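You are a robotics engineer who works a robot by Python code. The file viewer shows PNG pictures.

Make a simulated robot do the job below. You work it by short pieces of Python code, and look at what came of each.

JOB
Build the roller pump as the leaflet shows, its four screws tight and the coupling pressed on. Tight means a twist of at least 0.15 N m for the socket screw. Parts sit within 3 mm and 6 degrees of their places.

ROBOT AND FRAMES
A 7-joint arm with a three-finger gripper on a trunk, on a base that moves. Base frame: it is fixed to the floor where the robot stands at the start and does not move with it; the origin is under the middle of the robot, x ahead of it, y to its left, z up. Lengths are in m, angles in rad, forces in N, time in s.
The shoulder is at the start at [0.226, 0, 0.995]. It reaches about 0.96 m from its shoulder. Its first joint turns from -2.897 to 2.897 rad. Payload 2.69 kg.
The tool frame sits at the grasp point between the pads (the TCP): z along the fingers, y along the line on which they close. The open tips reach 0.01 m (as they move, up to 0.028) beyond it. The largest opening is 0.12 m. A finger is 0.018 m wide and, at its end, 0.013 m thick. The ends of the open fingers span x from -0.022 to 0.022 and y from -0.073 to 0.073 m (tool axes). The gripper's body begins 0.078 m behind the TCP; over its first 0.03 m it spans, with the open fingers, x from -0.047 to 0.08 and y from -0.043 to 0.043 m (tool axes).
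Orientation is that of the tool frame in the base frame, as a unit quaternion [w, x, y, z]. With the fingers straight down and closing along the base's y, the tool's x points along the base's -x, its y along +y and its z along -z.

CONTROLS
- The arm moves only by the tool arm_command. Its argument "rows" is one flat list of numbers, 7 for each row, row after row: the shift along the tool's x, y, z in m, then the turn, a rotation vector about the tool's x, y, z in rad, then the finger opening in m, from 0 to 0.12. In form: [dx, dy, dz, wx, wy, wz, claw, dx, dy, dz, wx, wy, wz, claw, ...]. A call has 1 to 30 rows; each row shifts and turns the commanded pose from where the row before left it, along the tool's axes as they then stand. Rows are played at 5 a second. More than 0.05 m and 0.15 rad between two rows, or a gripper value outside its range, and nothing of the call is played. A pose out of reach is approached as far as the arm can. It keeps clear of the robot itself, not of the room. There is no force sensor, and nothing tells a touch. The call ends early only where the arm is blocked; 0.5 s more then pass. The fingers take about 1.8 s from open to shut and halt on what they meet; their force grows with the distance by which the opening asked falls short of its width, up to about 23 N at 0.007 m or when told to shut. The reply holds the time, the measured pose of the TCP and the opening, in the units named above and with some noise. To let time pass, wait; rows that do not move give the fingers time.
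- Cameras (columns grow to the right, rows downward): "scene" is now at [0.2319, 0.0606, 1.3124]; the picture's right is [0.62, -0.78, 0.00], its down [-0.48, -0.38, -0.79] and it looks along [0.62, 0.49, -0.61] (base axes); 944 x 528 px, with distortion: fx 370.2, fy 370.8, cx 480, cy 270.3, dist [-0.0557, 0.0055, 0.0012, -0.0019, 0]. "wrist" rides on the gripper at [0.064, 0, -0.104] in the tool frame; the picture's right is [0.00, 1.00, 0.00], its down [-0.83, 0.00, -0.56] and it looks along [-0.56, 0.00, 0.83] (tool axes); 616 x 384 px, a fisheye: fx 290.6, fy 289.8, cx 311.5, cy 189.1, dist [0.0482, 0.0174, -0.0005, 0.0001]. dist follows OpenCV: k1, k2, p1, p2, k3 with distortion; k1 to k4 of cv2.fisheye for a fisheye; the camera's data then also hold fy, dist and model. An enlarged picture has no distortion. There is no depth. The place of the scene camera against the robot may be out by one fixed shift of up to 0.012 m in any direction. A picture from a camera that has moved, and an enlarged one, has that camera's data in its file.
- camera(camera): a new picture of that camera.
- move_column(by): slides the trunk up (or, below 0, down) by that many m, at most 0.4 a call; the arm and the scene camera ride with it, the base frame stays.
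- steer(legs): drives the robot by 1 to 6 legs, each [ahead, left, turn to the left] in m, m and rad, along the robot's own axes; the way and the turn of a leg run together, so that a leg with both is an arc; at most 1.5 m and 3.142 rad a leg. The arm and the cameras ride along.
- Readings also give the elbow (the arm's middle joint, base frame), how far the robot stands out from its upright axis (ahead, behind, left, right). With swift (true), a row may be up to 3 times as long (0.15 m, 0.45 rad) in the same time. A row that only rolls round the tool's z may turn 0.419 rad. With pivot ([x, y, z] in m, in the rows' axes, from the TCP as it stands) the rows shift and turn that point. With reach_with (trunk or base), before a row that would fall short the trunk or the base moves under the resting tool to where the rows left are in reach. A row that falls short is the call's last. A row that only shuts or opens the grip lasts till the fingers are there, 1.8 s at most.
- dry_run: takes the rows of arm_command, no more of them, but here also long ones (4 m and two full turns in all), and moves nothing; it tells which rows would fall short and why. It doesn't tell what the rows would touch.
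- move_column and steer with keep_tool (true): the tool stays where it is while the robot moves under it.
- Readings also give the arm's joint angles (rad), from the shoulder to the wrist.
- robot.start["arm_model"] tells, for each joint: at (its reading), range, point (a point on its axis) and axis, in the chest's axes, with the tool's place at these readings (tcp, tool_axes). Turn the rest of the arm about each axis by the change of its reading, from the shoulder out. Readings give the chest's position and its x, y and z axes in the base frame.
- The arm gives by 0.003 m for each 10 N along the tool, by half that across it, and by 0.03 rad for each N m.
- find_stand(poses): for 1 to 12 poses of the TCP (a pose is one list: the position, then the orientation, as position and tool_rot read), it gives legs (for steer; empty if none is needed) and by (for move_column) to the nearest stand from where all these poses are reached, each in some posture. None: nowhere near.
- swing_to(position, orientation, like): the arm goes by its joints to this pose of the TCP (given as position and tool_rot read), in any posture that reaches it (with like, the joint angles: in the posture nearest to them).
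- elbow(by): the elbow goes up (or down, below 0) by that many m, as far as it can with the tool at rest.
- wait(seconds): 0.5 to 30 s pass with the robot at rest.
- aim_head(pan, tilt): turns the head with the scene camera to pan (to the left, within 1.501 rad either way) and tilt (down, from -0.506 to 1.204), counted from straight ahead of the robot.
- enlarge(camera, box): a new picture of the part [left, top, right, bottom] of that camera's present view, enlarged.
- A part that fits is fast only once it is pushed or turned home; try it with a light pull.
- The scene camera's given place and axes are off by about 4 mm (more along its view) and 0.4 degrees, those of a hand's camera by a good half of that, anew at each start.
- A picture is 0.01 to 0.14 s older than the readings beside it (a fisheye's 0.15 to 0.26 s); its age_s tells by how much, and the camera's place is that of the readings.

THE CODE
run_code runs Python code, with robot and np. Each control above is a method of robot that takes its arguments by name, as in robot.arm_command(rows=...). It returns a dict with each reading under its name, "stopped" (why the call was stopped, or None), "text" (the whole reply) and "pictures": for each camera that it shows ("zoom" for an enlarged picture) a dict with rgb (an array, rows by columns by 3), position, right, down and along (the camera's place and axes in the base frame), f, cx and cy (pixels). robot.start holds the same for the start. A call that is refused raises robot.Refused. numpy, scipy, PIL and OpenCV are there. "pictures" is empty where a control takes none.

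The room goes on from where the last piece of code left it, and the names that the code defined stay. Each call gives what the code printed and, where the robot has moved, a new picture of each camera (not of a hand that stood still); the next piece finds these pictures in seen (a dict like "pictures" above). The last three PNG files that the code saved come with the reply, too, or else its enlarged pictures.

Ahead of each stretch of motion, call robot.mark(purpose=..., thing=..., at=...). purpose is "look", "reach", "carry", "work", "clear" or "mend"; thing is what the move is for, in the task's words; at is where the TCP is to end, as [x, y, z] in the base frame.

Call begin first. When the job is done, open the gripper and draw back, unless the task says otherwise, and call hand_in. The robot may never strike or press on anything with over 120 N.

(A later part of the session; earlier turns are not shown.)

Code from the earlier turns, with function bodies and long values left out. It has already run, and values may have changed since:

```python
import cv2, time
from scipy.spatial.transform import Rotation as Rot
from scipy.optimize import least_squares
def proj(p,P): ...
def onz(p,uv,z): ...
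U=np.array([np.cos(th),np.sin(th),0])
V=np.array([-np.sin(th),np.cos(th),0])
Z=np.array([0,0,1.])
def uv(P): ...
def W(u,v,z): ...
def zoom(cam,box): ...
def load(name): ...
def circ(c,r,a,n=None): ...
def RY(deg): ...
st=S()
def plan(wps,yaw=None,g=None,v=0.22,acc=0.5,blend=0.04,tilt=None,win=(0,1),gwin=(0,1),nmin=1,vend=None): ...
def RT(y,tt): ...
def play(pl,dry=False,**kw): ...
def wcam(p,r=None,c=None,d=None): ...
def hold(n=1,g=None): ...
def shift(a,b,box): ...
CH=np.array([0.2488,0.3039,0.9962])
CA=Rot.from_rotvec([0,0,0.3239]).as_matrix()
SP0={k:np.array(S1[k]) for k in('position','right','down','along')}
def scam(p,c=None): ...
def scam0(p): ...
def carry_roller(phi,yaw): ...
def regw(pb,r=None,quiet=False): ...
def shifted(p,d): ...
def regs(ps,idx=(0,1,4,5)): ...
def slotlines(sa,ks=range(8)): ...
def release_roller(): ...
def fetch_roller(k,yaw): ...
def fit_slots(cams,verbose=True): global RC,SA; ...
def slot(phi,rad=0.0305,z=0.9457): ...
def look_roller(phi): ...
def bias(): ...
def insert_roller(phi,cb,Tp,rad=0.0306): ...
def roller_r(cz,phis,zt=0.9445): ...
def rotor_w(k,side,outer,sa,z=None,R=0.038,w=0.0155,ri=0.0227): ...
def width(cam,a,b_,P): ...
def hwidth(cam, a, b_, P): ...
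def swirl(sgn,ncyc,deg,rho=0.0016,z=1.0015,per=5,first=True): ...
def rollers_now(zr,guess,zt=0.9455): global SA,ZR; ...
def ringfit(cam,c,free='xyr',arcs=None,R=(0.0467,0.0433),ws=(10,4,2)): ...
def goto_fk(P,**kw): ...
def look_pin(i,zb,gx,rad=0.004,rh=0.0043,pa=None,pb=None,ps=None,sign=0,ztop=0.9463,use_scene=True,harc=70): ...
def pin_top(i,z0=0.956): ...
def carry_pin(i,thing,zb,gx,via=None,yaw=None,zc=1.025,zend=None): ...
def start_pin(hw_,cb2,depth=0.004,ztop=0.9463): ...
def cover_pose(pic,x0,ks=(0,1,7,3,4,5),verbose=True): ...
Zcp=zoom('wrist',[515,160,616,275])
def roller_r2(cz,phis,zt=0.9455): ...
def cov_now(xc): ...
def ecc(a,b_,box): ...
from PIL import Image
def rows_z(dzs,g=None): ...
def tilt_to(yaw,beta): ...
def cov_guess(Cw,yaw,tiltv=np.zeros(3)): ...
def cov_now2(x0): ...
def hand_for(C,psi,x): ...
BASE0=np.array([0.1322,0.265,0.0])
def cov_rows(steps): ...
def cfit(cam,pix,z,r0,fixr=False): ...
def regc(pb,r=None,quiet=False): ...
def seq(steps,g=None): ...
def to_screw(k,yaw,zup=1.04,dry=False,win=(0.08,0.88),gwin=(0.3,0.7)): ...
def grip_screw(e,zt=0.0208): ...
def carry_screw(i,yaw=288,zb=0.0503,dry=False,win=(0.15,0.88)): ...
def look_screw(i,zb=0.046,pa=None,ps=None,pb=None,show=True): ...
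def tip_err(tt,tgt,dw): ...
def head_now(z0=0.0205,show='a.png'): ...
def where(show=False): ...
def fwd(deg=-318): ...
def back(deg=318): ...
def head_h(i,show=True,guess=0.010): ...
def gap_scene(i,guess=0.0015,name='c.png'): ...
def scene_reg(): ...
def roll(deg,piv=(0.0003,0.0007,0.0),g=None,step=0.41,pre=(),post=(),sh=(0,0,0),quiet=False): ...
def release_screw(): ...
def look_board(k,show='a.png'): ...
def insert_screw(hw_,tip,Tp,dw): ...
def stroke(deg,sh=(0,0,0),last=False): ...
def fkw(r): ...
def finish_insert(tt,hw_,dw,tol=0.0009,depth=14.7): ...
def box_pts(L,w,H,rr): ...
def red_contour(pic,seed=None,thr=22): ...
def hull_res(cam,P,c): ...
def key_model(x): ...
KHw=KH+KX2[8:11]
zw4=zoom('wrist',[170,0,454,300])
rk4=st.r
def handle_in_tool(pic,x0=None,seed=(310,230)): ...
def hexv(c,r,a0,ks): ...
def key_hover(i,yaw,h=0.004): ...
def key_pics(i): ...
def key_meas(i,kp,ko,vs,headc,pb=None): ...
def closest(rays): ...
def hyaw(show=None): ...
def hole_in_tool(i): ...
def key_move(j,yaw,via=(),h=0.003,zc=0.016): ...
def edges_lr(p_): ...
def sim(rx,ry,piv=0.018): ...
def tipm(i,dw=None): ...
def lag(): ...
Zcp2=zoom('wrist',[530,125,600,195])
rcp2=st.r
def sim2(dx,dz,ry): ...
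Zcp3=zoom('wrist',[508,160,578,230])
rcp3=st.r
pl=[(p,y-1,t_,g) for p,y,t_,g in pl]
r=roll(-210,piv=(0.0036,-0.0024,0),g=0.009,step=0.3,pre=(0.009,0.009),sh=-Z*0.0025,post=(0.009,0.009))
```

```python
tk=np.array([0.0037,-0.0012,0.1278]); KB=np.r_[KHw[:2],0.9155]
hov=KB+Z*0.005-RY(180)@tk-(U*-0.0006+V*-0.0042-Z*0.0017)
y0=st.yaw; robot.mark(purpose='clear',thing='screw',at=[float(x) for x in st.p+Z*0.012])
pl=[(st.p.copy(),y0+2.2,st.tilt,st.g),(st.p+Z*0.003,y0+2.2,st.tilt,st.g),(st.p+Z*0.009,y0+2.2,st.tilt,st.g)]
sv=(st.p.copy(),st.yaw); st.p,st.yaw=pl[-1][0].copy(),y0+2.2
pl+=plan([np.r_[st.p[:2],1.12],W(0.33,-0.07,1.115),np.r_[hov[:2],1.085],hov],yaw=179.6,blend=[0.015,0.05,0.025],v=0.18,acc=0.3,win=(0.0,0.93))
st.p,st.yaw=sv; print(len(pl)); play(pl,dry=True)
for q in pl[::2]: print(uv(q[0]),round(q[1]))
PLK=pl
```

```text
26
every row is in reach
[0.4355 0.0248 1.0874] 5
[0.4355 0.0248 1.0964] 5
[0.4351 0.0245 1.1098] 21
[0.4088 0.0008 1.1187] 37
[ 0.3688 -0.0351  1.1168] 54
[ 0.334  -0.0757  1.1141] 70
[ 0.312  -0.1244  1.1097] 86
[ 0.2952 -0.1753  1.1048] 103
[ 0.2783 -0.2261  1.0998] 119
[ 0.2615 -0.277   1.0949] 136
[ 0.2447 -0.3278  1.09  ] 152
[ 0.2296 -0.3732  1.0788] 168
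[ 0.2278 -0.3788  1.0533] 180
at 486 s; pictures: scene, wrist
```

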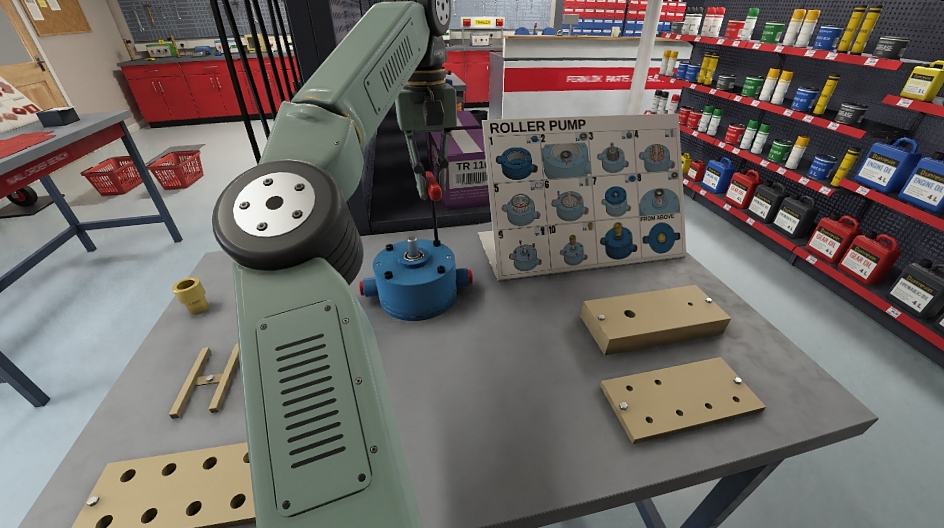

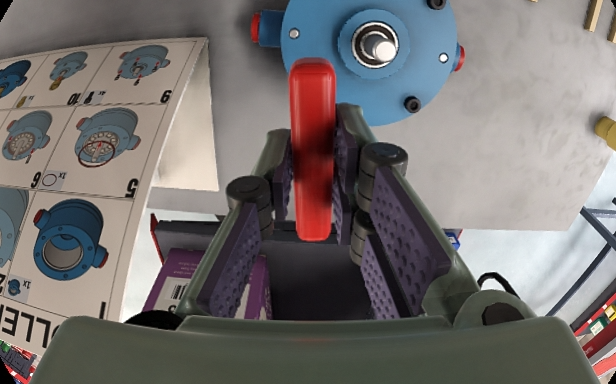

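```python
robot.mark(purpose='carry',thing='hex key',at=[float(x) for x in hov-Z*0.04])
r=play(PLK+[PLK[-1]]*3)
zt=zoom('scene',[676,288,706,312]); Image.fromarray((255*(zt['rgb']/255.)**0.6).astype(np.uint8)).save('a.png')
pic=zoom('wrist',[170,0,454,300]); print(edges_lr(pic)); hyaw(); Image.fromarray(pic['rgb']).save('b.png')
```

```text
t 491.5 cmd [ 0.2278 -0.3788  1.05  ] yaw 179.6 | fk-cmd mm [ 4.6 -5.9 -2.7] read-cmd [ 5.9 -5.1 -2.3] rot mrad [ 2.2  0.4 15.8] grip 0.018
   q [0.372, 2.11, 1.696, 0.876, 1.073, 1.822, -1.288] elbow [ 0.1056 -0.0637  1.1776] chest [0.25, 0.3055, 0.9967] 
(array([310.4, 311.1, 311.9, 311.6, 311.4, 308.8, 308.6]), np.float64(157.8), np.float64(488.1))
handle mm [ 0.67 -0.03 16.04] yaw in tool 0.1 med 0.84 width 0.018
at 492 s; pictures: scene, wrist, a.png, b.png
```

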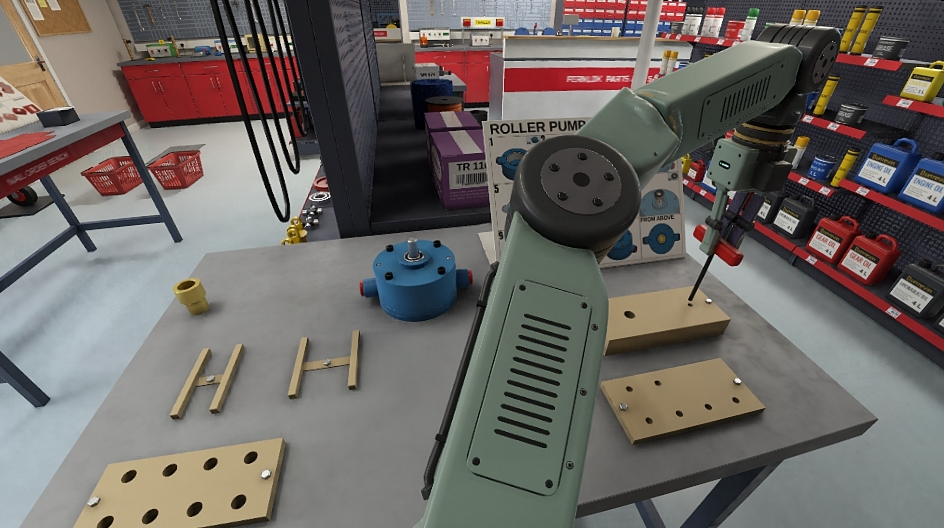

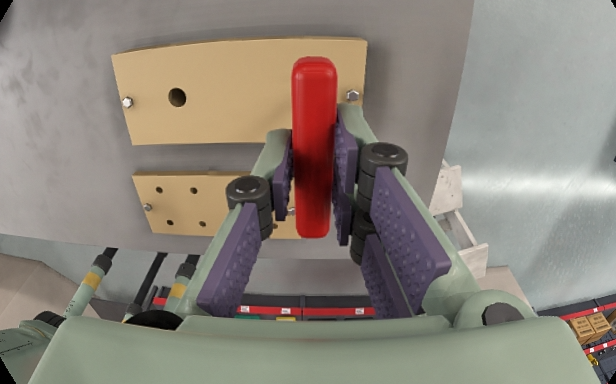

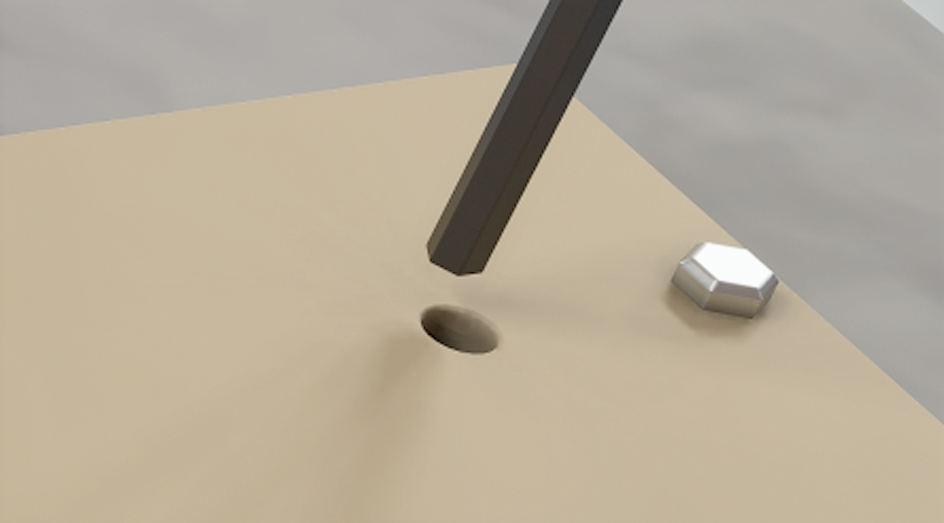

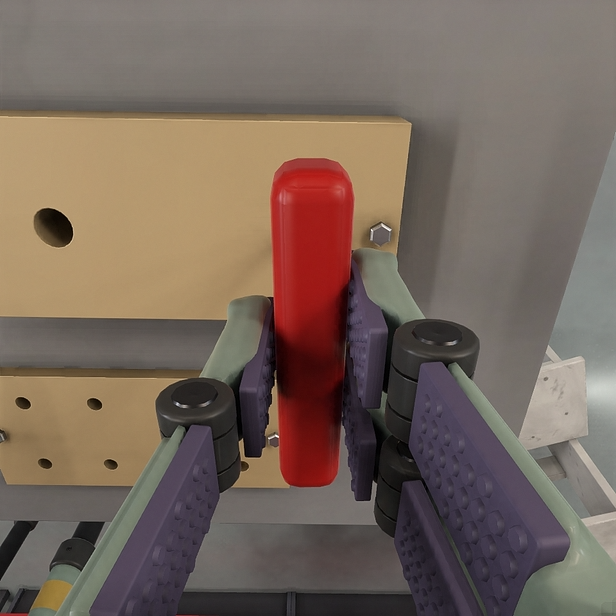

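```python
def resync(b=np.zeros(3)):
    Tp,TR=fkw(st.r); e=Rot.from_matrix(TR@st.R.T).as_rotvec(); st.yaw+=np.degrees(e[2]); st.R=RT(st.yaw,st.tilt); st.p=Tp-b; print('now',uv(st.p),st.yaw)
resync()
b0=onz(wcam(zw4,rk4),np.array([[387.5,223.5]]),0.9195)[0]; b1=onz(wcam(pic),np.array([[380,233.5]]),0.9195)[0]; print('bolt',uv(b0),uv(b1))
g0=onz(wcam(zw4,rk4),np.array([[75,219]]),0.9155)[0]; g1=onz(wcam(pic),np.array([[53,227.5]]),0.9155)[0]; print('big hole',uv(g0),uv(g1))
Tp,TR=fkw(st.r); dwk=((b0-b1)+(g0-g1))/2; tk=np.array([0.0040,-0.0020,0.1282]); tipw=Tp+dwk+TR@tk; print('tip-hole model',np.round(1e3*(uv(tipw)-uv(KB)),2))
cam=scam(zt); hs_=onz(cam,np.array([[460,329.]]),KB[2])[0]; cam=shifted(cam,KB-hs_)
pix=np.array([(426,247),(430,262),(459,276),(483,272)],float)
def res(x): return (proj(cam,hexv(np.r_[KB[:2],tipw[2]]+x[0]*U+x[1]*V,0.0034,x[2],np.arange(4)))-pix).ravel()
s3=least_squares(res,[0,0,30],x_scale=[.001,.001,5]); print('tip-hole scene at that height',np.round(s3.x*[1e3,1e3,1],2),np.round(s3.fun,1)); d_=KB-cam['position']; d_/=np.linalg.norm(d_); print('ray',d_@U,d_@V,d_[2])
```

```text
now [ 0.2324 -0.3847  1.0473] 180.5066245756651
bolt [ 0.231  -0.417   0.9195] [ 0.2322 -0.4166  0.9195]
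big hole [ 0.2311 -0.2663  0.9155] [ 0.2317 -0.2668  0.9155]
tip-hole model [ 4.49 -0.52  3.63]
tip-hole scene at that height [ 8.05 -3.89 31.1 ] [-0.3 -1.5  0.   0.9 -0.1  0.3  0.4  0.3]
ray 0.536062954146596 -0.6256287360619989 -0.5667673189282266
at 492 s; pictures: none, as the robot has not moved
```

```python
r=play(seq([(-2.5,0.2,-1),(-2.1,0.1,-2),(0,0,-2),(0,0,0)]))
zt=zoom('scene',[676,288,706,312]); Image.fromarray((255*(zt['rgb']/255.)**0.6).astype(np.uint8)).save('a.png')
Tp,TR=fkw(st.r); print('tip-hole model',np.round(1e3*(uv(Tp+dwk+TR@tk)-uv(KB-Z*0.0034)),2))
```

```text
t 492.4 cmd [ 0.2278 -0.3844  1.0423] yaw 180.5 | fk-cmd mm [-1.4  0.2  0.6] read-cmd [-0.9  2.2  0.6] rot mrad [ 2.3 -0.2 -2.8] grip 0.018
   q [0.353, 2.112, 1.688, 0.923, 1.066, 1.806, -1.312] elbow [ 0.1067 -0.0572  1.1781] chest [0.25, 0.3055, 0.9967] 
tip-hole model [-1.46  0.03  2.62]
at 492 s; pictures: scene, wrist, a.png
```

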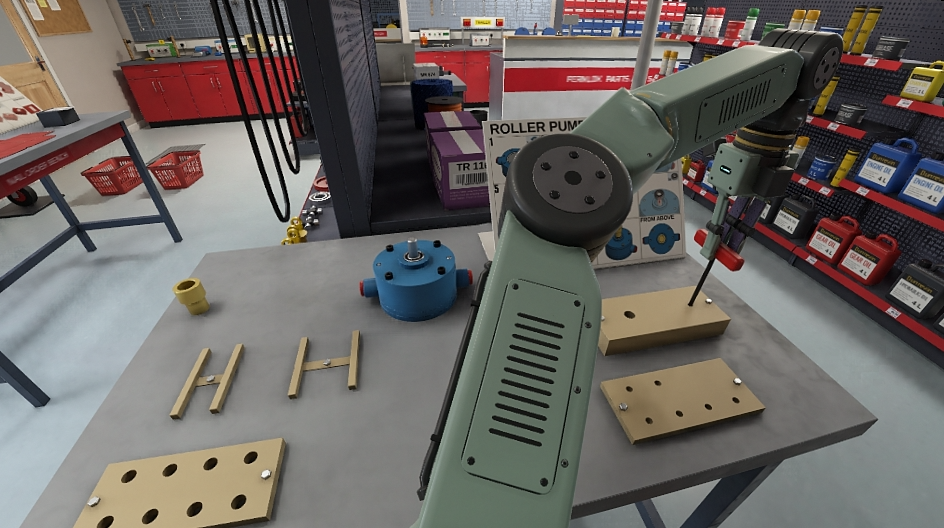

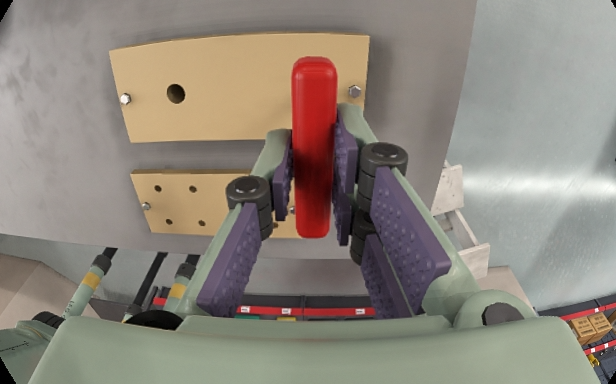

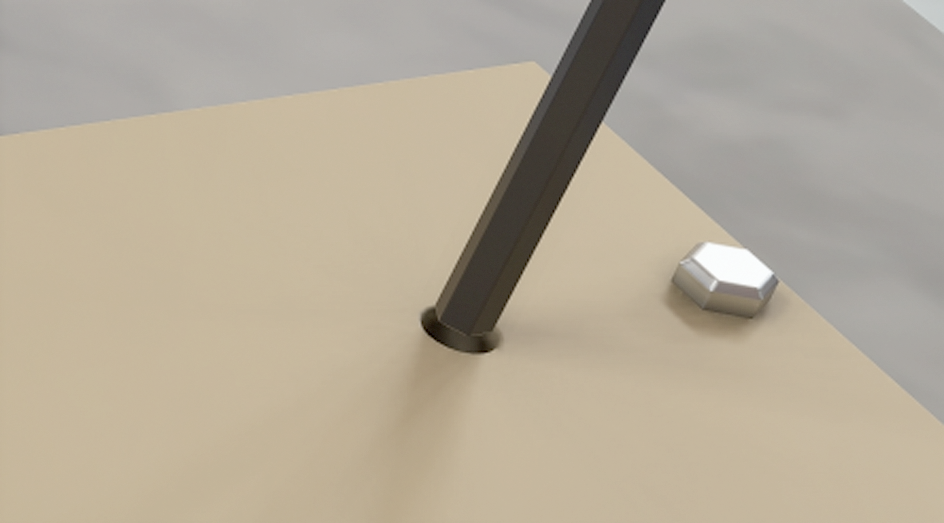

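```python
r=play(seq([(0.5,-0.2,-1.5),(0,0,-2.5),(0,0,-3),(0,0,-3),(0,0,0)])); print('pitch',r['chest axes'][0][2])
zt=zoom('scene',[676,288,706,312]); Image.fromarray((255*(zt['rgb']/255.)**0.6).astype(np.uint8)).save('a.png')
Tp,TR=fkw(st.r); dz=Tp[2]-st.p[2]; print('tip-hole model',np.round(1e3*(uv(Tp+dwk+TR@tk)-uv(KB-Z*0.0034)),2))
if dz<0.002 and r['chest axes'][0][2]<0.0003:
    r=play(seq([(0.1,0.1,-4),(0.2,0.1,-7),(0.2,0.1,-7),(0.1,0,-5),(0,0,-2.5),(0,0,0)])); print('pitch',r['chest axes'][0][2])
    Tp,TR=fkw(st.r); print('tip z',(Tp+TR@tk)[2],'handle z',(Tp+TR@[0,0,0.016])[2])
    zt=zoom('scene',[662,215,762,312]); Image.fromarray(zt['rgb']).save('b.png')
```

```text
t 493.7 cmd [ 0.2283 -0.3846  1.0323] yaw 180.5 | fk-cmd mm [0.1 1.1 0.4] read-cmd [1.4 2.1 0.9] rot mrad [ 1.9  1.5 -2.2] grip 0.018
   q [0.339, 2.101, 1.689, 0.948, 1.068, 1.787, -1.319] elbow [ 0.1098 -0.0544  1.1741] chest [0.25, 0.3055, 0.9967] 
pitch 0.0
tip-hole model [ 0.34  0.65 -7.58]
t 495.1 cmd [ 0.2289 -0.3843  1.0068] yaw 180.5 | fk-cmd mm [-0.6  0.8  0.8] read-cmd [ 0.8  0.8 -0.1] rot mrad [ 1.   1.7 -0.3] grip 0.018
   q [0.305, 2.047, 1.635, 1.019, 1.127, 1.765, -1.363] elbow [ 0.1227 -0.0461  1.1577] chest [0.2501, 0.3055, 0.9963] 
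pitch -0.0001
tip z 0.879454320343092 handle z 0.991658678172487
at 495 s; pictures: scene, wrist, a.png, b.png
```

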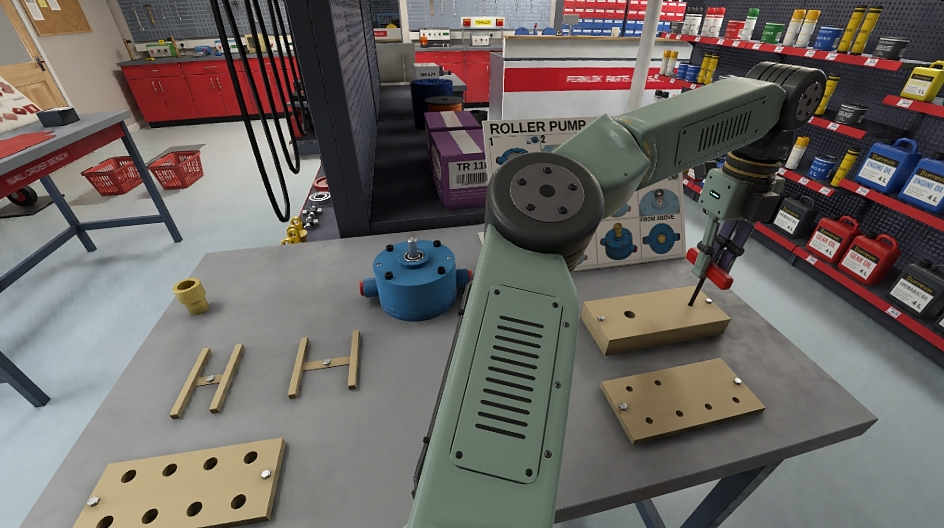

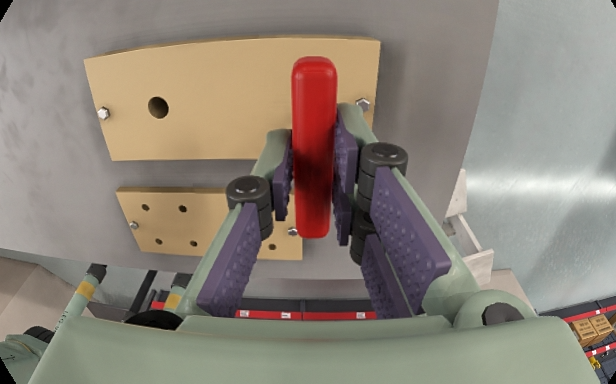

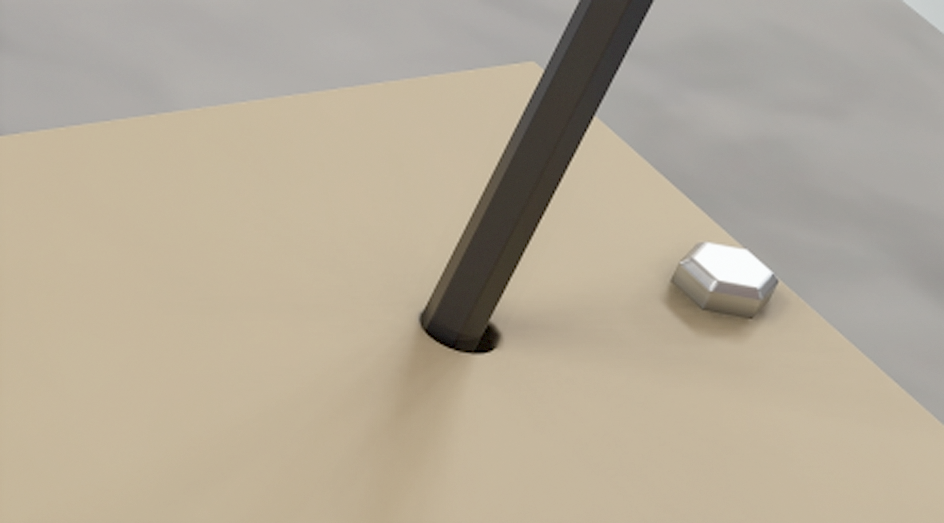

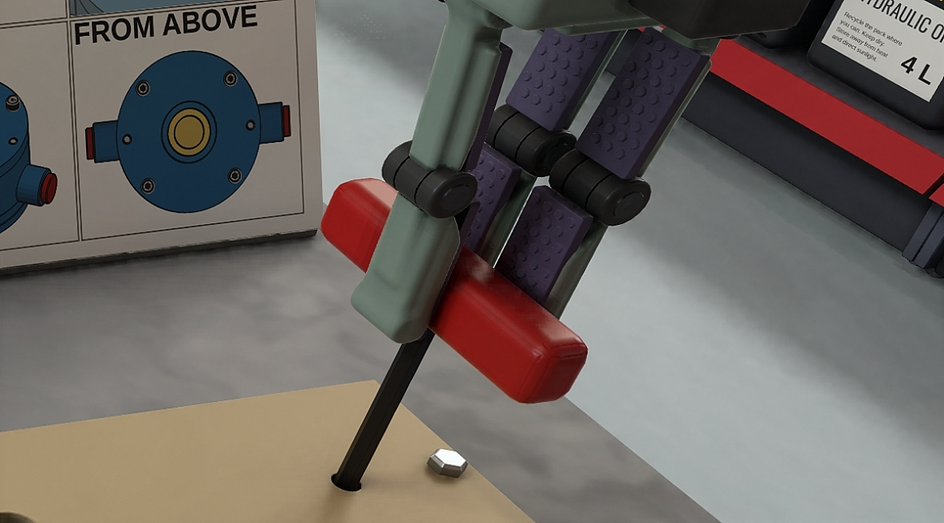

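```python
zc4=zoom('scene',[160,265,220,325]); Image.fromarray(zc4['rgb']).save('a.png'); Image.fromarray(Zcp3['rgb']).save('b.png'); Image.fromarray(Zcp['rgb']).save('c.png')
```

```text
at 495 s; pictures: a.png, b.png, c.png
```

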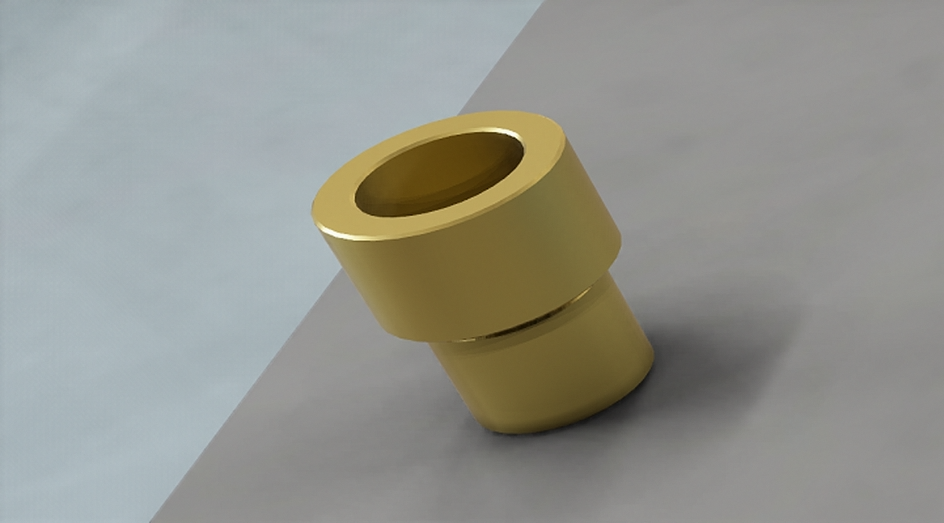

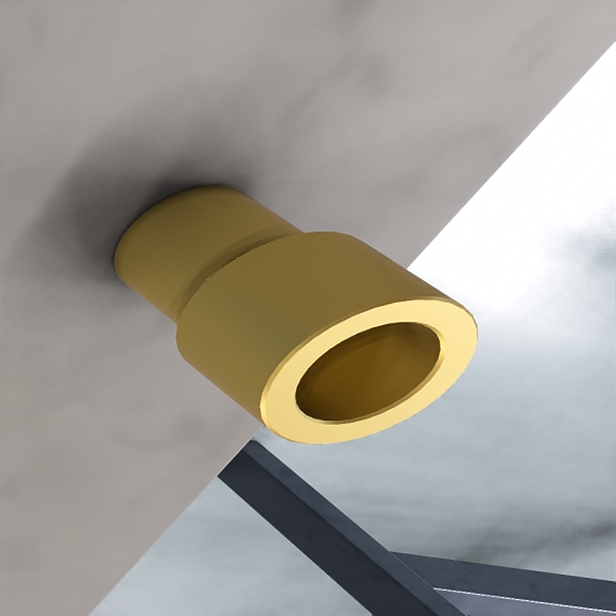

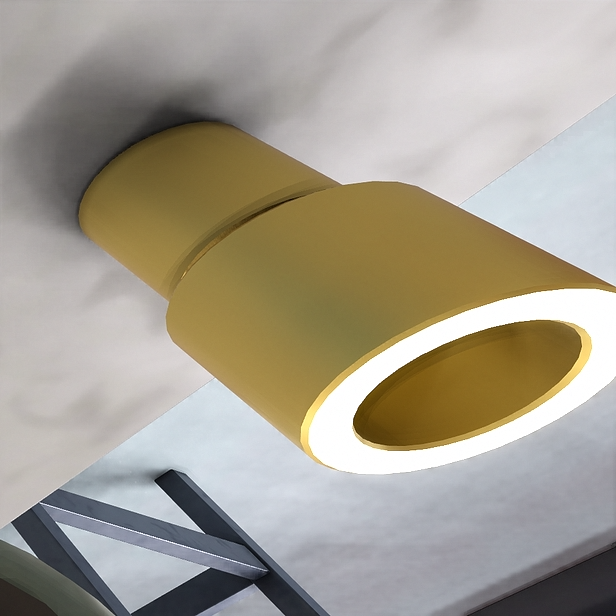

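```python
def yel_contour(pic):
    im=pic['rgb'].astype(int); m=(((im[...,0]+im[...,1])/2-im[...,2])>22).astype(np.uint8)
    m=cv2.morphologyEx(m,cv2.MORPH_CLOSE,np.ones((3,3),np.uint8)); n,lab,stt,cen=cv2.connectedComponentsWithStats(m); k=1+np.argmax(stt[1:,4])
    c=max(cv2.findContours((lab==k).astype(np.uint8),cv2.RETR_EXTERNAL,cv2.CHAIN_APPROX_NONE)[0],key=len)[:,0].astype(float); return c[::8]
AA=np.radians(np.arange(0,360,6.))
def cpl_res(cam,c,x,base):
    r1,r2,h1,h2=x
    lo=np.r_[circ(base+Z*0.0005,r1,AA),circ(base+Z*h1,r1,AA)]; hi=np.r_[circ(base+Z*h1,r2,AA),circ(base+Z*(h2-0.0005),r2,AA)]
    return np.minimum(hull_res(cam,lo,c),hull_res(cam,hi,c))
cams=[scam(zc4),wcam(Zcp2,rcp2),wcam(Zcp3,rcp3)]; cs=[yel_contour(p) for p in (zc4,Zcp2,Zcp3)]
def res(x):
    out=[]
    for k,(cam,c) in enumerate(zip(cams,cs)):
        out.append(cpl_res(cam,c,x[3:7],W(*x[:3])+x[7+3*k:10+3*k]))
    return np.r_[np.concatenate(out),x[7:]/0.0004,(x[2]-0.8795)/0.0003]
s_=least_squares(res,np.r_[0.44,0.47,0.8795,0.014,0.018,0.028,0.056,np.zeros(9)],x_scale=1e-3,loss='soft_l1',f_scale=2); print(np.round(s_.x,4),np.median(np.abs(s_.fun)))
CPL=W(*s_.x[:3]); CD=s_.x[3:7]
for yaw in (90,130,180):
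  for lean in (0,):
    P_=CPL+Z*(CD[3]+0.002); R_=RY(yaw); q_=Rot.from_matrix(R_).as_quat()[[3,0,1,2]]
    print(yaw,robot.find_stand(poses=[[float(v) for v in np.r_[P_,q_]],[float(v) for v in np.r_[P_+Z*0.06,q_]]])['text'])
pl=[(np.r_[st.p[:2],1.07],180,np.zeros(3),0.05),(W(0.33,0.06,1.07),130,np.zeros(3),0.05),(CPL+Z*0.14,100,np.zeros(3),0.05),(CPL+Z*0.10,90,np.zeros(3),0.05),(CPL+Z*(CD[3]+0.002),90,np.zeros(3),0.05)]
play(pl,dry=True)
```

```text
[ 0.4307  0.4528  0.8795  0.0159  0.0209  0.0292  0.0559  0.0002 -0.0007 -0.0011  0.0005  0.001   0.0008 -0.0009 -0.0001  0.0001] 0.2522929295842623
90 legs: [[0.15, 0.15, 0.0]]
by: 0.0
130 legs: [[0.15, 0.15, 0.0]]
by: 0.0
180 legs: [[0.15, 0.15, 0.0]]
by: 0.0
would fall short: row 3, 4, 5 (row 3: the arm is stretched; short by 0.055 m and 0.07 rad; no clear posture reaches the last pose from here; it does with the base 0.1 m ahead and 0.0 to the left; it does with the tool turned by [0.175, -0.489, 0.0] rad about the base axes; with reach_with the robot looks for a place from which the rows are in reach)
at 495 s; pictures: scene, wrist
```

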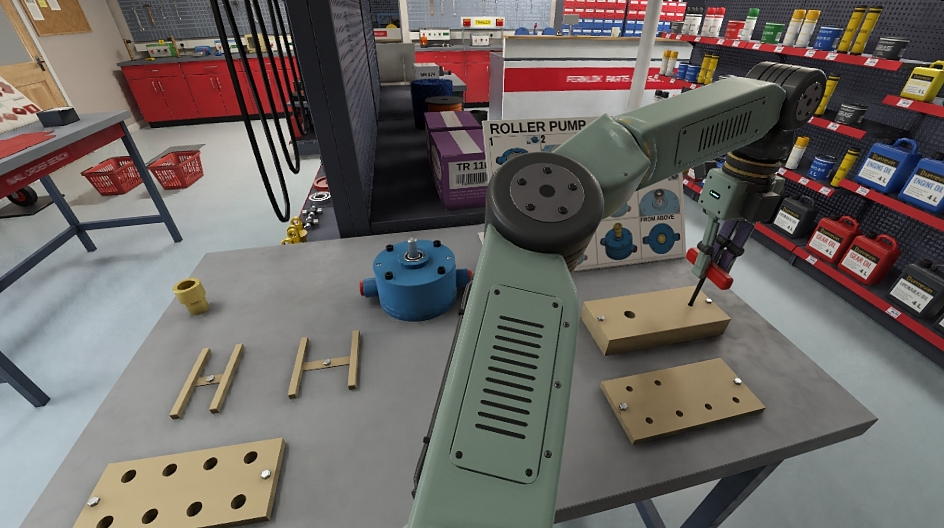

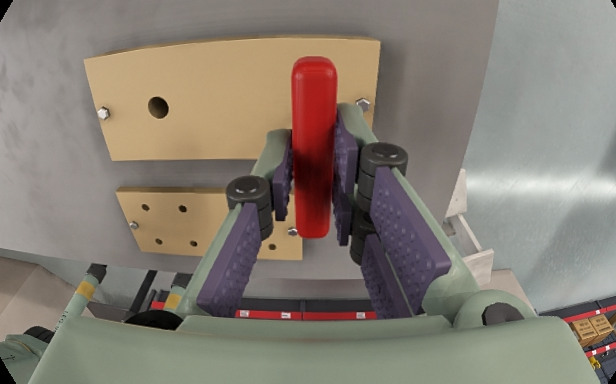

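```python
p0=robot.start['pictures']['scene']
for nm,px,z in (('pallet corner floor',(186,367),0),('pallet foot',(163,382),0),('pallet near foot',(125,410),0),('table left front leg',(352,466),0),('box top corner',(76,261),0.55)):
    print(nm,uv(onz(p0,np.array([px],float),z)[0]))
print('base centre',uv(np.r_[st.r['robot x, y, heading'][:2],0]),st.r['stands out'])
import glob
fs=sorted(glob.glob('pics/*wrist.json'),key=lambda s:int(s.split('/')[1].split('_')[0]))
print(fs[-25:])
for f_ in fs[-25:]:
    p_=load(f_[5:-5]); c=proj(p_,W(-0.35,0.55,0.0))[0]; print(f_,np.round(c))
```

```text
pallet corner floor [0.132  1.4322 0.    ]
pallet foot [0.0369 1.4552 0.    ]
pallet near foot [-0.1175  1.4755  0.    ]
table left front leg [0.037 0.478 0.   ]
box top corner [0.1119 1.6342 0.55  ]
base centre [-0.396   0.0831  0.    ] [0.716, 0.306, 0.306, 0.509]
['pics/673_wrist.json', 'pics/683_wrist.json', 'pics/688_wrist.json', 'pics/692_wrist.json', 'pics/697_wrist.json', 'pics/707_wrist.json', 'pics/712_wrist.json', 'pics/719_wrist.json', 'pics/723_wrist.json', 'pics/729_wrist.json', 'pics/734_wrist.json', 'pics/739_wrist.json', 'pics/746_wrist.json', 'pics/750_wrist.json', 'pics/754_wrist.json', 'pics/759_wrist.json', 'pics/766_wrist.json', 'pics/771_wrist.json', 'pics/775_wrist.json', 'pics/781_wrist.json', 'pics/783_wrist.json', 'pics/788_wrist.json', 'pics/791_wrist.json', 'pics/796_wrist.json', 'pics/802_wrist.json']
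pics/673_wrist.json [131. 165.]
pics/683_wrist.json [ 173. -134.]
pics/688_wrist.json [ 173. -134.]
pics/692_wrist.json [ 170. -134.]
pics/697_wrist.json [241. 201.]
pics/707_wrist.json [514.  34.]
pics/712_wrist.json [113.  73.]
pics/719_wrist.json [115.  79.]
pics/723_wrist.json [114.  79.]
pics/729_wrist.json [511. -51.]
pics/734_wrist.json [ 474. -120.]
pics/739_wrist.json [149. 117.]
pics/746_wrist.json [150. 120.]
pics/750_wrist.json [149. 120.]
pics/754_wrist.json [491. -66.]
pics/759_wrist.json [ 459. -114.]
pics/766_wrist.json [128. 123.]
pics/771_wrist.json [129. 125.]
pics/775_wrist.json [129. 126.]
pics/781_wrist.json [ 468. -140.]
pics/783_wrist.json [ 468. -140.]
pics/788_wrist.json [127. 167.]
pics/791_wrist.json [127. 167.]
pics/796_wrist.json [124. 170.]
pics/802_wrist.json [124. 170.]
at 495 s; pictures: none, as the robot has not moved
```

```python
robot.mark(purpose='clear',thing='hex key',at=[float(x) for x in st.p+Z*0.055])
pl=hold(1,0.034)+rows_z([4,12,17,14,8],g=0.058)
r=play(pl); R_before=dict(r); Tp0,TR0=fkw(r)
zk5=zoom('scene',[662,215,762,312]); Image.fromarray(zk5['rgb']).save('a.png')
robot.mark(purpose='reach',thing='coupling',at=[float(x) for x in CPL+Z*(CD[3]+0.005)])
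r=robot.steer(legs=[[0.015,0.19,0.0]]); print(r['text']); st.r=r; R_after=dict(r)
print(R_before['text'])
```

```text
t 497.0 cmd [ 0.2289 -0.3843  1.0618] yaw 180.5 | fk-cmd mm [0.2 0.5 0.4] read-cmd [1.2 1.6 1.4] rot mrad [ 1.6  2.  -2.3] grip 0.0578
   q [0.386, 2.101, 1.634, 0.841, 1.122, 1.874, -1.288] elbow [ 0.1056 -0.0663  1.1774] chest [0.2501, 0.3056, 0.9962] 
t: 499.2
position: [0.8259, 0.2116, 1.0633]
tool_rot: [-0.001, 0.986, 0.166, -0.001]
grip_width: 0.0578
joint angles: [0.384, 2.101, 1.634, 0.843, 1.122, 1.874, -1.29]
elbow: [0.6057, 0.4699, 1.1774]
trunk travel left (down, up): [-0.573, 0.04]
robot x, y, heading: [0.0794, 0.4527, 0.326]
stands out: [0.716, 0.306, 0.306, 0.515]
chest position: [0.2016, 0.4957, 0.995]
chest axes: [[0.9485, 0.3168, 0.0002], [-0.3168, 0.9485, 0.0001], [-0.0001, -0.0002, 1.0]]
head pan, tilt: [-0.201, 0.621]
t: 497.0
position: [0.8745, 0.0242, 1.0632]
tool_rot: [-0.001, 0.986, 0.166, -0.001]
grip_width: 0.0578
joint angles: [0.386, 2.101, 1.634, 0.841, 1.122, 1.874, -1.288]
elbow: [0.6553, 0.284, 1.1774]
joints allow a turn about the tool's z of: [4.189, -1.745]
trunk travel left (down, up): [-0.572, 0.041]
robot x, y, heading: [0.1322, 0.265, 0.325]
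stands out: [0.717, 0.306, 0.306, 0.515]
chest position: [0.2501, 0.3056, 0.9962]
chest axes: [[0.948, 0.3183, -0.0001], [-0.3183, 0.948, 0.0], [0.0001, 0.0, 1.0]]
head pan, tilt: [-0.201, 0.621]
at 499 s; pictures: scene, wrist, a.png
```

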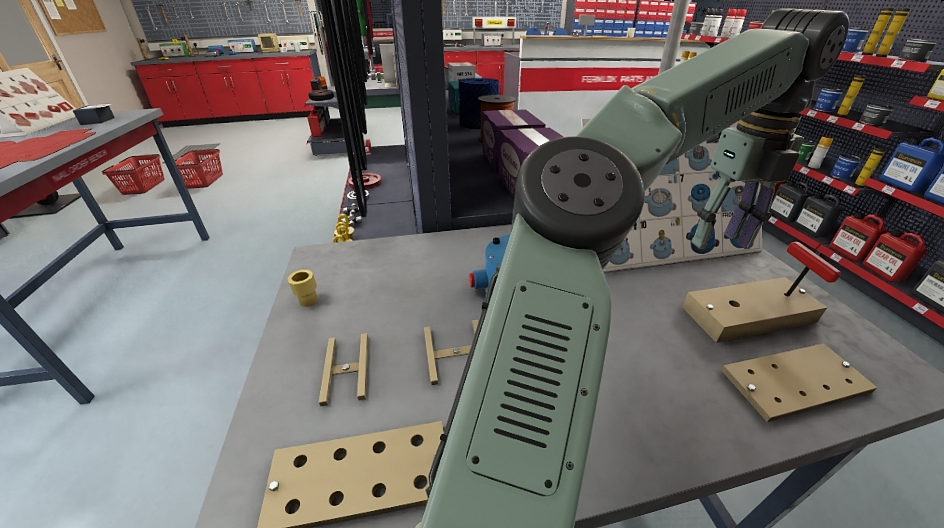

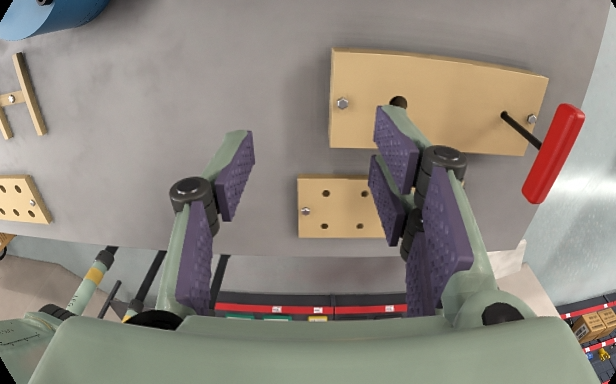

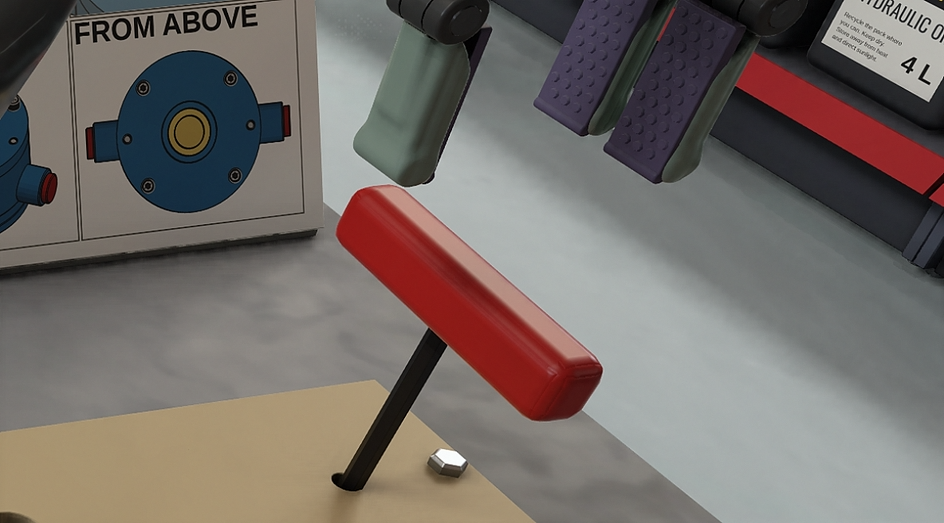

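```python
OLD=dict(CH=CH.copy(),CA=CA.copy(),BASE0=BASE0.copy(),SP0=dict(SP0))
def set_stand(d,dth):
    global CH,CA,BASE0,SP0
    Q=Rot.from_rotvec(Z*dth).as_matrix(); c=OLD['CH']; f=lambda P:c+d+Q@(P-c)
    CH=f(OLD['CH']); CA=Q@OLD['CA']; BASE0=f(OLD['BASE0']); SP0=dict(OLD['SP0']); SP0['position']=f(OLD['SP0']['position'])
    for k in('right','down','along'): SP0[k]=Q@OLD['SP0'][k]
d0=np.array([-0.0485,0.1901,0]); set_stand(d0,-0.0016)
zc5=zoom('scene',[272,258,332,318]); c5=yel_contour(zc5)
def res(x): return cpl_res(scam(zc5),c5,CD,W(x[0],x[1],0.8795))
s_=least_squares(res,[0.4307,0.4528],x_scale=1e-3,loss='soft_l1'); print('coupling by scene',s_.x,np.median(np.abs(s_.fun)))
pw=robot.camera(camera='wrist')['pictures']['wrist']; cw=wcam(pw)
zz=zoom('wrist',[320,80,420,130]); Image.fromarray(zz['rgb']).save('a.png')
print('key hole by wrist',uv(onz(cw,np.array([[505,115.5]]),0.912)),'was',uv(KHw))
Tp,TR=fkw(st.r); print('fk',uv(Tp),'read',uv(st.r['position']))
resync()
PC=CPL+Z*(CD[3]+0.006)
pl=plan([W(0.34,0.06,1.062),np.r_[PC[:2],1.02],PC],yaw=100,g=0.062,blend=[0.1,0.05],v=0.25,acc=0.35,win=(0.05,0.8)); print(len(pl)); play(pl,dry=True)
for q in pl: print(uv(q[0]))
PLP=pl
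```

```text
coupling by scene [0.4289 0.4531] 0.3743955532880392
key hole by wrist [[ 0.2296 -0.3828  0.912 ]] was [ 0.2309 -0.3818  0.9146]
fk [ 0.2434 -0.1884  1.0611] read [ 0.2441 -0.1895  1.0633]
now [ 0.2434 -0.1884  1.0611] 180.41261483029774
19
every row is in reach
[ 0.2457 -0.1824  1.0612]
[ 0.2527 -0.1643  1.0612]
[ 0.2644 -0.1343  1.0613]
[ 0.2806 -0.0927  1.0615]
[ 0.298  -0.048   1.0616]
[ 0.315  -0.0031  1.0615]
[0.3306 0.0422 1.0602]
[0.3446 0.0881 1.0577]
[0.3569 0.1343 1.0539]
[0.3679 0.1808 1.0491]
[0.3786 0.2273 1.0441]
[0.3894 0.2738 1.0391]
[0.4001 0.3203 1.0342]
[0.4108 0.3668 1.0292]
[0.4216 0.4132 1.0237]
[0.4294 0.4472 0.9987]
[0.4307 0.4528 0.9673]
[0.4307 0.4528 0.9479]
[0.4307 0.4528 0.9415]
at 499 s; pictures: scene, wrist, a.png
```

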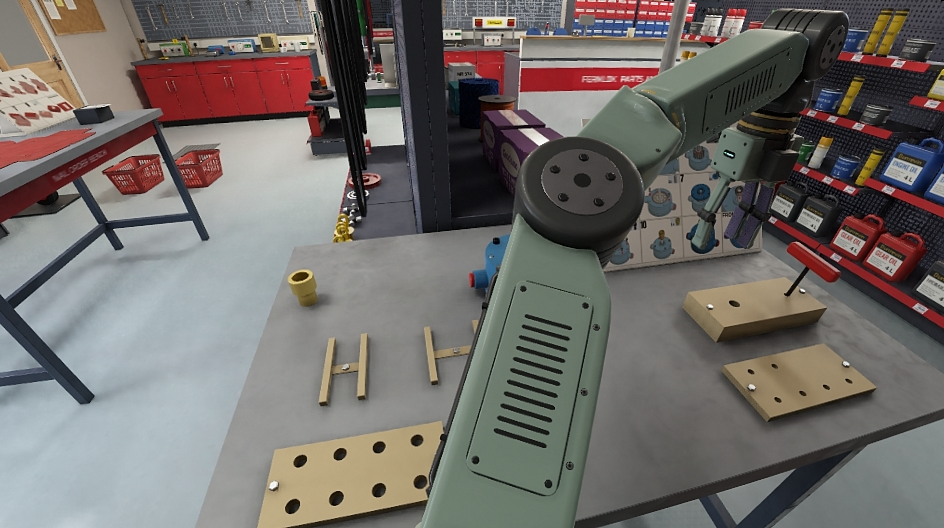

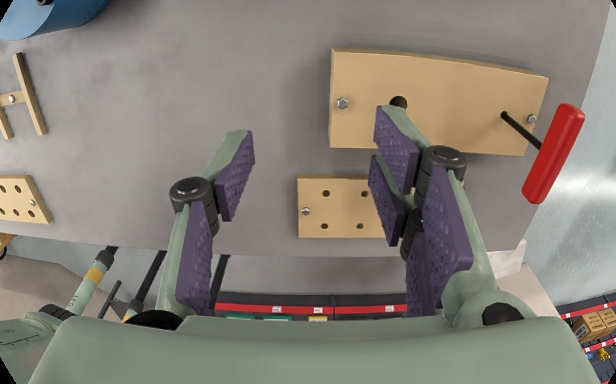

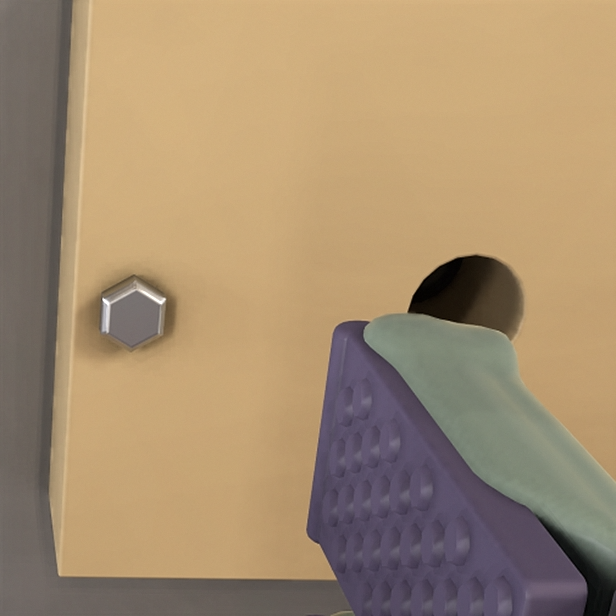

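```python
print(st.keys() if isinstance(st,dict) else st)
print(len(PLP), PLP[0], PLP[-1])
r=robot.camera(camera='scene')
from PIL import Image
Image.fromarray(r['pictures']['scene']['rgb']).save('s.png')
```

```text
<S object at 0x7fd9d3e99010>
19 (array([0.8252, 0.2189, 1.0612]), np.float64(180.1304653045774), array([0., 0., 0.]), np.float64(0.062)) (array([0.797 , 0.8799, 0.9415]), np.float64(100.0), array([0., 0., 0.]), np.float64(0.062))
at 499 s; pictures: s.png
```

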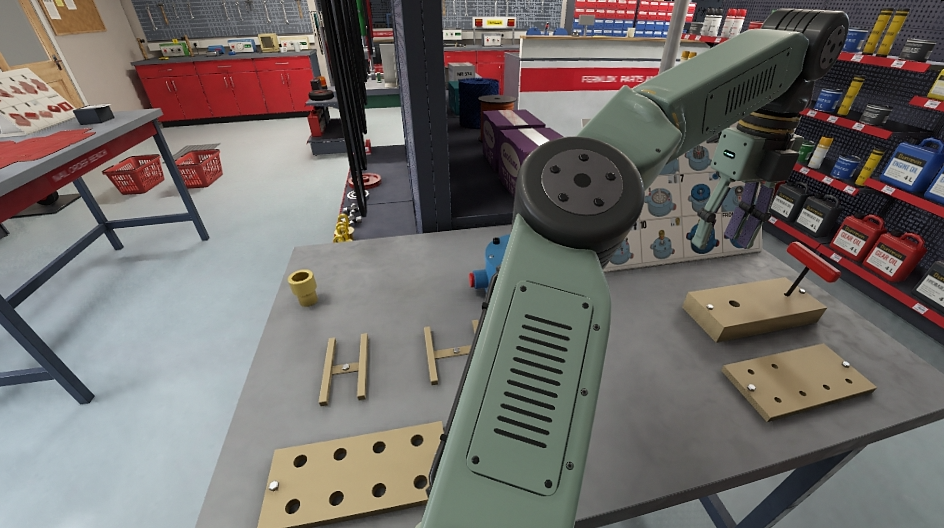

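```python
for p in PLP: print(np.round(uv(p[0]),4), round(p[1],1), p[3])
z=zoom('scene',[270,255,340,315]); Image.fromarray(z['rgb']).save('z.png')
print(uv(CPL), CD)
```

```text
[ 0.2457 -0.1824  1.0612] 180.1 0.062
[ 0.2527 -0.1643  1.0612] 174.5 0.062
[ 0.2644 -0.1343  1.0613] 168.8 0.062
[ 0.2806 -0.0927  1.0615] 163.2 0.062
[ 0.298  -0.048   1.0616] 157.6 0.062
[ 0.315  -0.0031  1.0615] 151.9 0.062
[0.3306 0.0422 1.0602] 146.3 0.062
[0.3446 0.0881 1.0577] 140.6 0.062
[0.3569 0.1343 1.0539] 135.0 0.062
[0.3679 0.1808 1.0491] 129.3 0.062
[0.3786 0.2273 1.0441] 123.7 0.062
[0.3894 0.2738 1.0391] 118.1 0.062
[0.4001 0.3203 1.0342] 112.4 0.062
[0.4108 0.3668 1.0292] 106.8 0.062
[0.4216 0.4132 1.0237] 101.1 0.062
[0.4294 0.4472 0.9987] 100.0 0.062
[0.4307 0.4528 0.9673] 100.0 0.062
[0.4307 0.4528 0.9479] 100.0 0.062
[0.4307 0.4528 0.9415] 100.0 0.062
[0.4307 0.4528 0.8795] [0.0159 0.0209 0.0292 0.0559]
at 499 s; pictures: z.png
```

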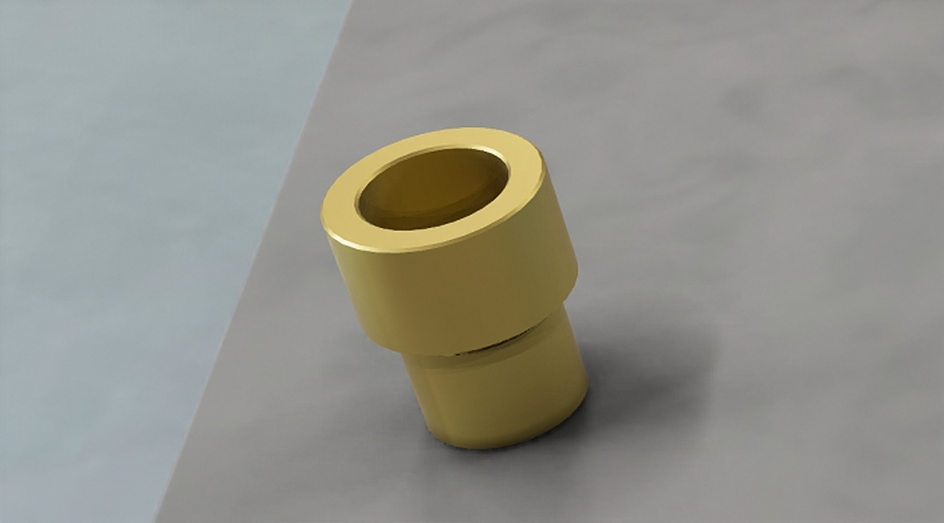

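```python
robot.mark(purpose='reach',thing='coupling',at=[float(x) for x in PLP[-1][0]])
r=play(PLP+[PLP[-1]]*2)
pw=robot.camera(camera='wrist')['pictures']['wrist']
zw=zoom('wrist',[180,80,440,320]); Image.fromarray(zw['rgb']).save('zw.png')
zs=zoom('scene',[255,225,365,325]); Image.fromarray(zs['rgb']).save('zs.png')
print(r['chest axes'], r['chest position'])
```

```text
t 503.5 cmd [0.4307 0.4528 0.9415] yaw 100.0 | fk-cmd mm [-0.4  0.6  1.9] read-cmd [0.4 0.3 0.9] rot mrad [ 5.8 -0.2  0.2] grip 0.0619
   q [-0.892, 1.812, 1.407, 1.162, 1.415, 1.815, 1.084] elbow [0.0902 0.5251 1.088 ] chest [0.2013, 0.4946, 0.9949] 
[[0.9485, 0.3168, 0.0], [-0.3168, 0.9485, 0.0], [0.0, 0.0, 1.0]] [0.2013, 0.4946, 0.9949]
at 504 s; pictures: scene, wrist, zw.png, zs.png
```

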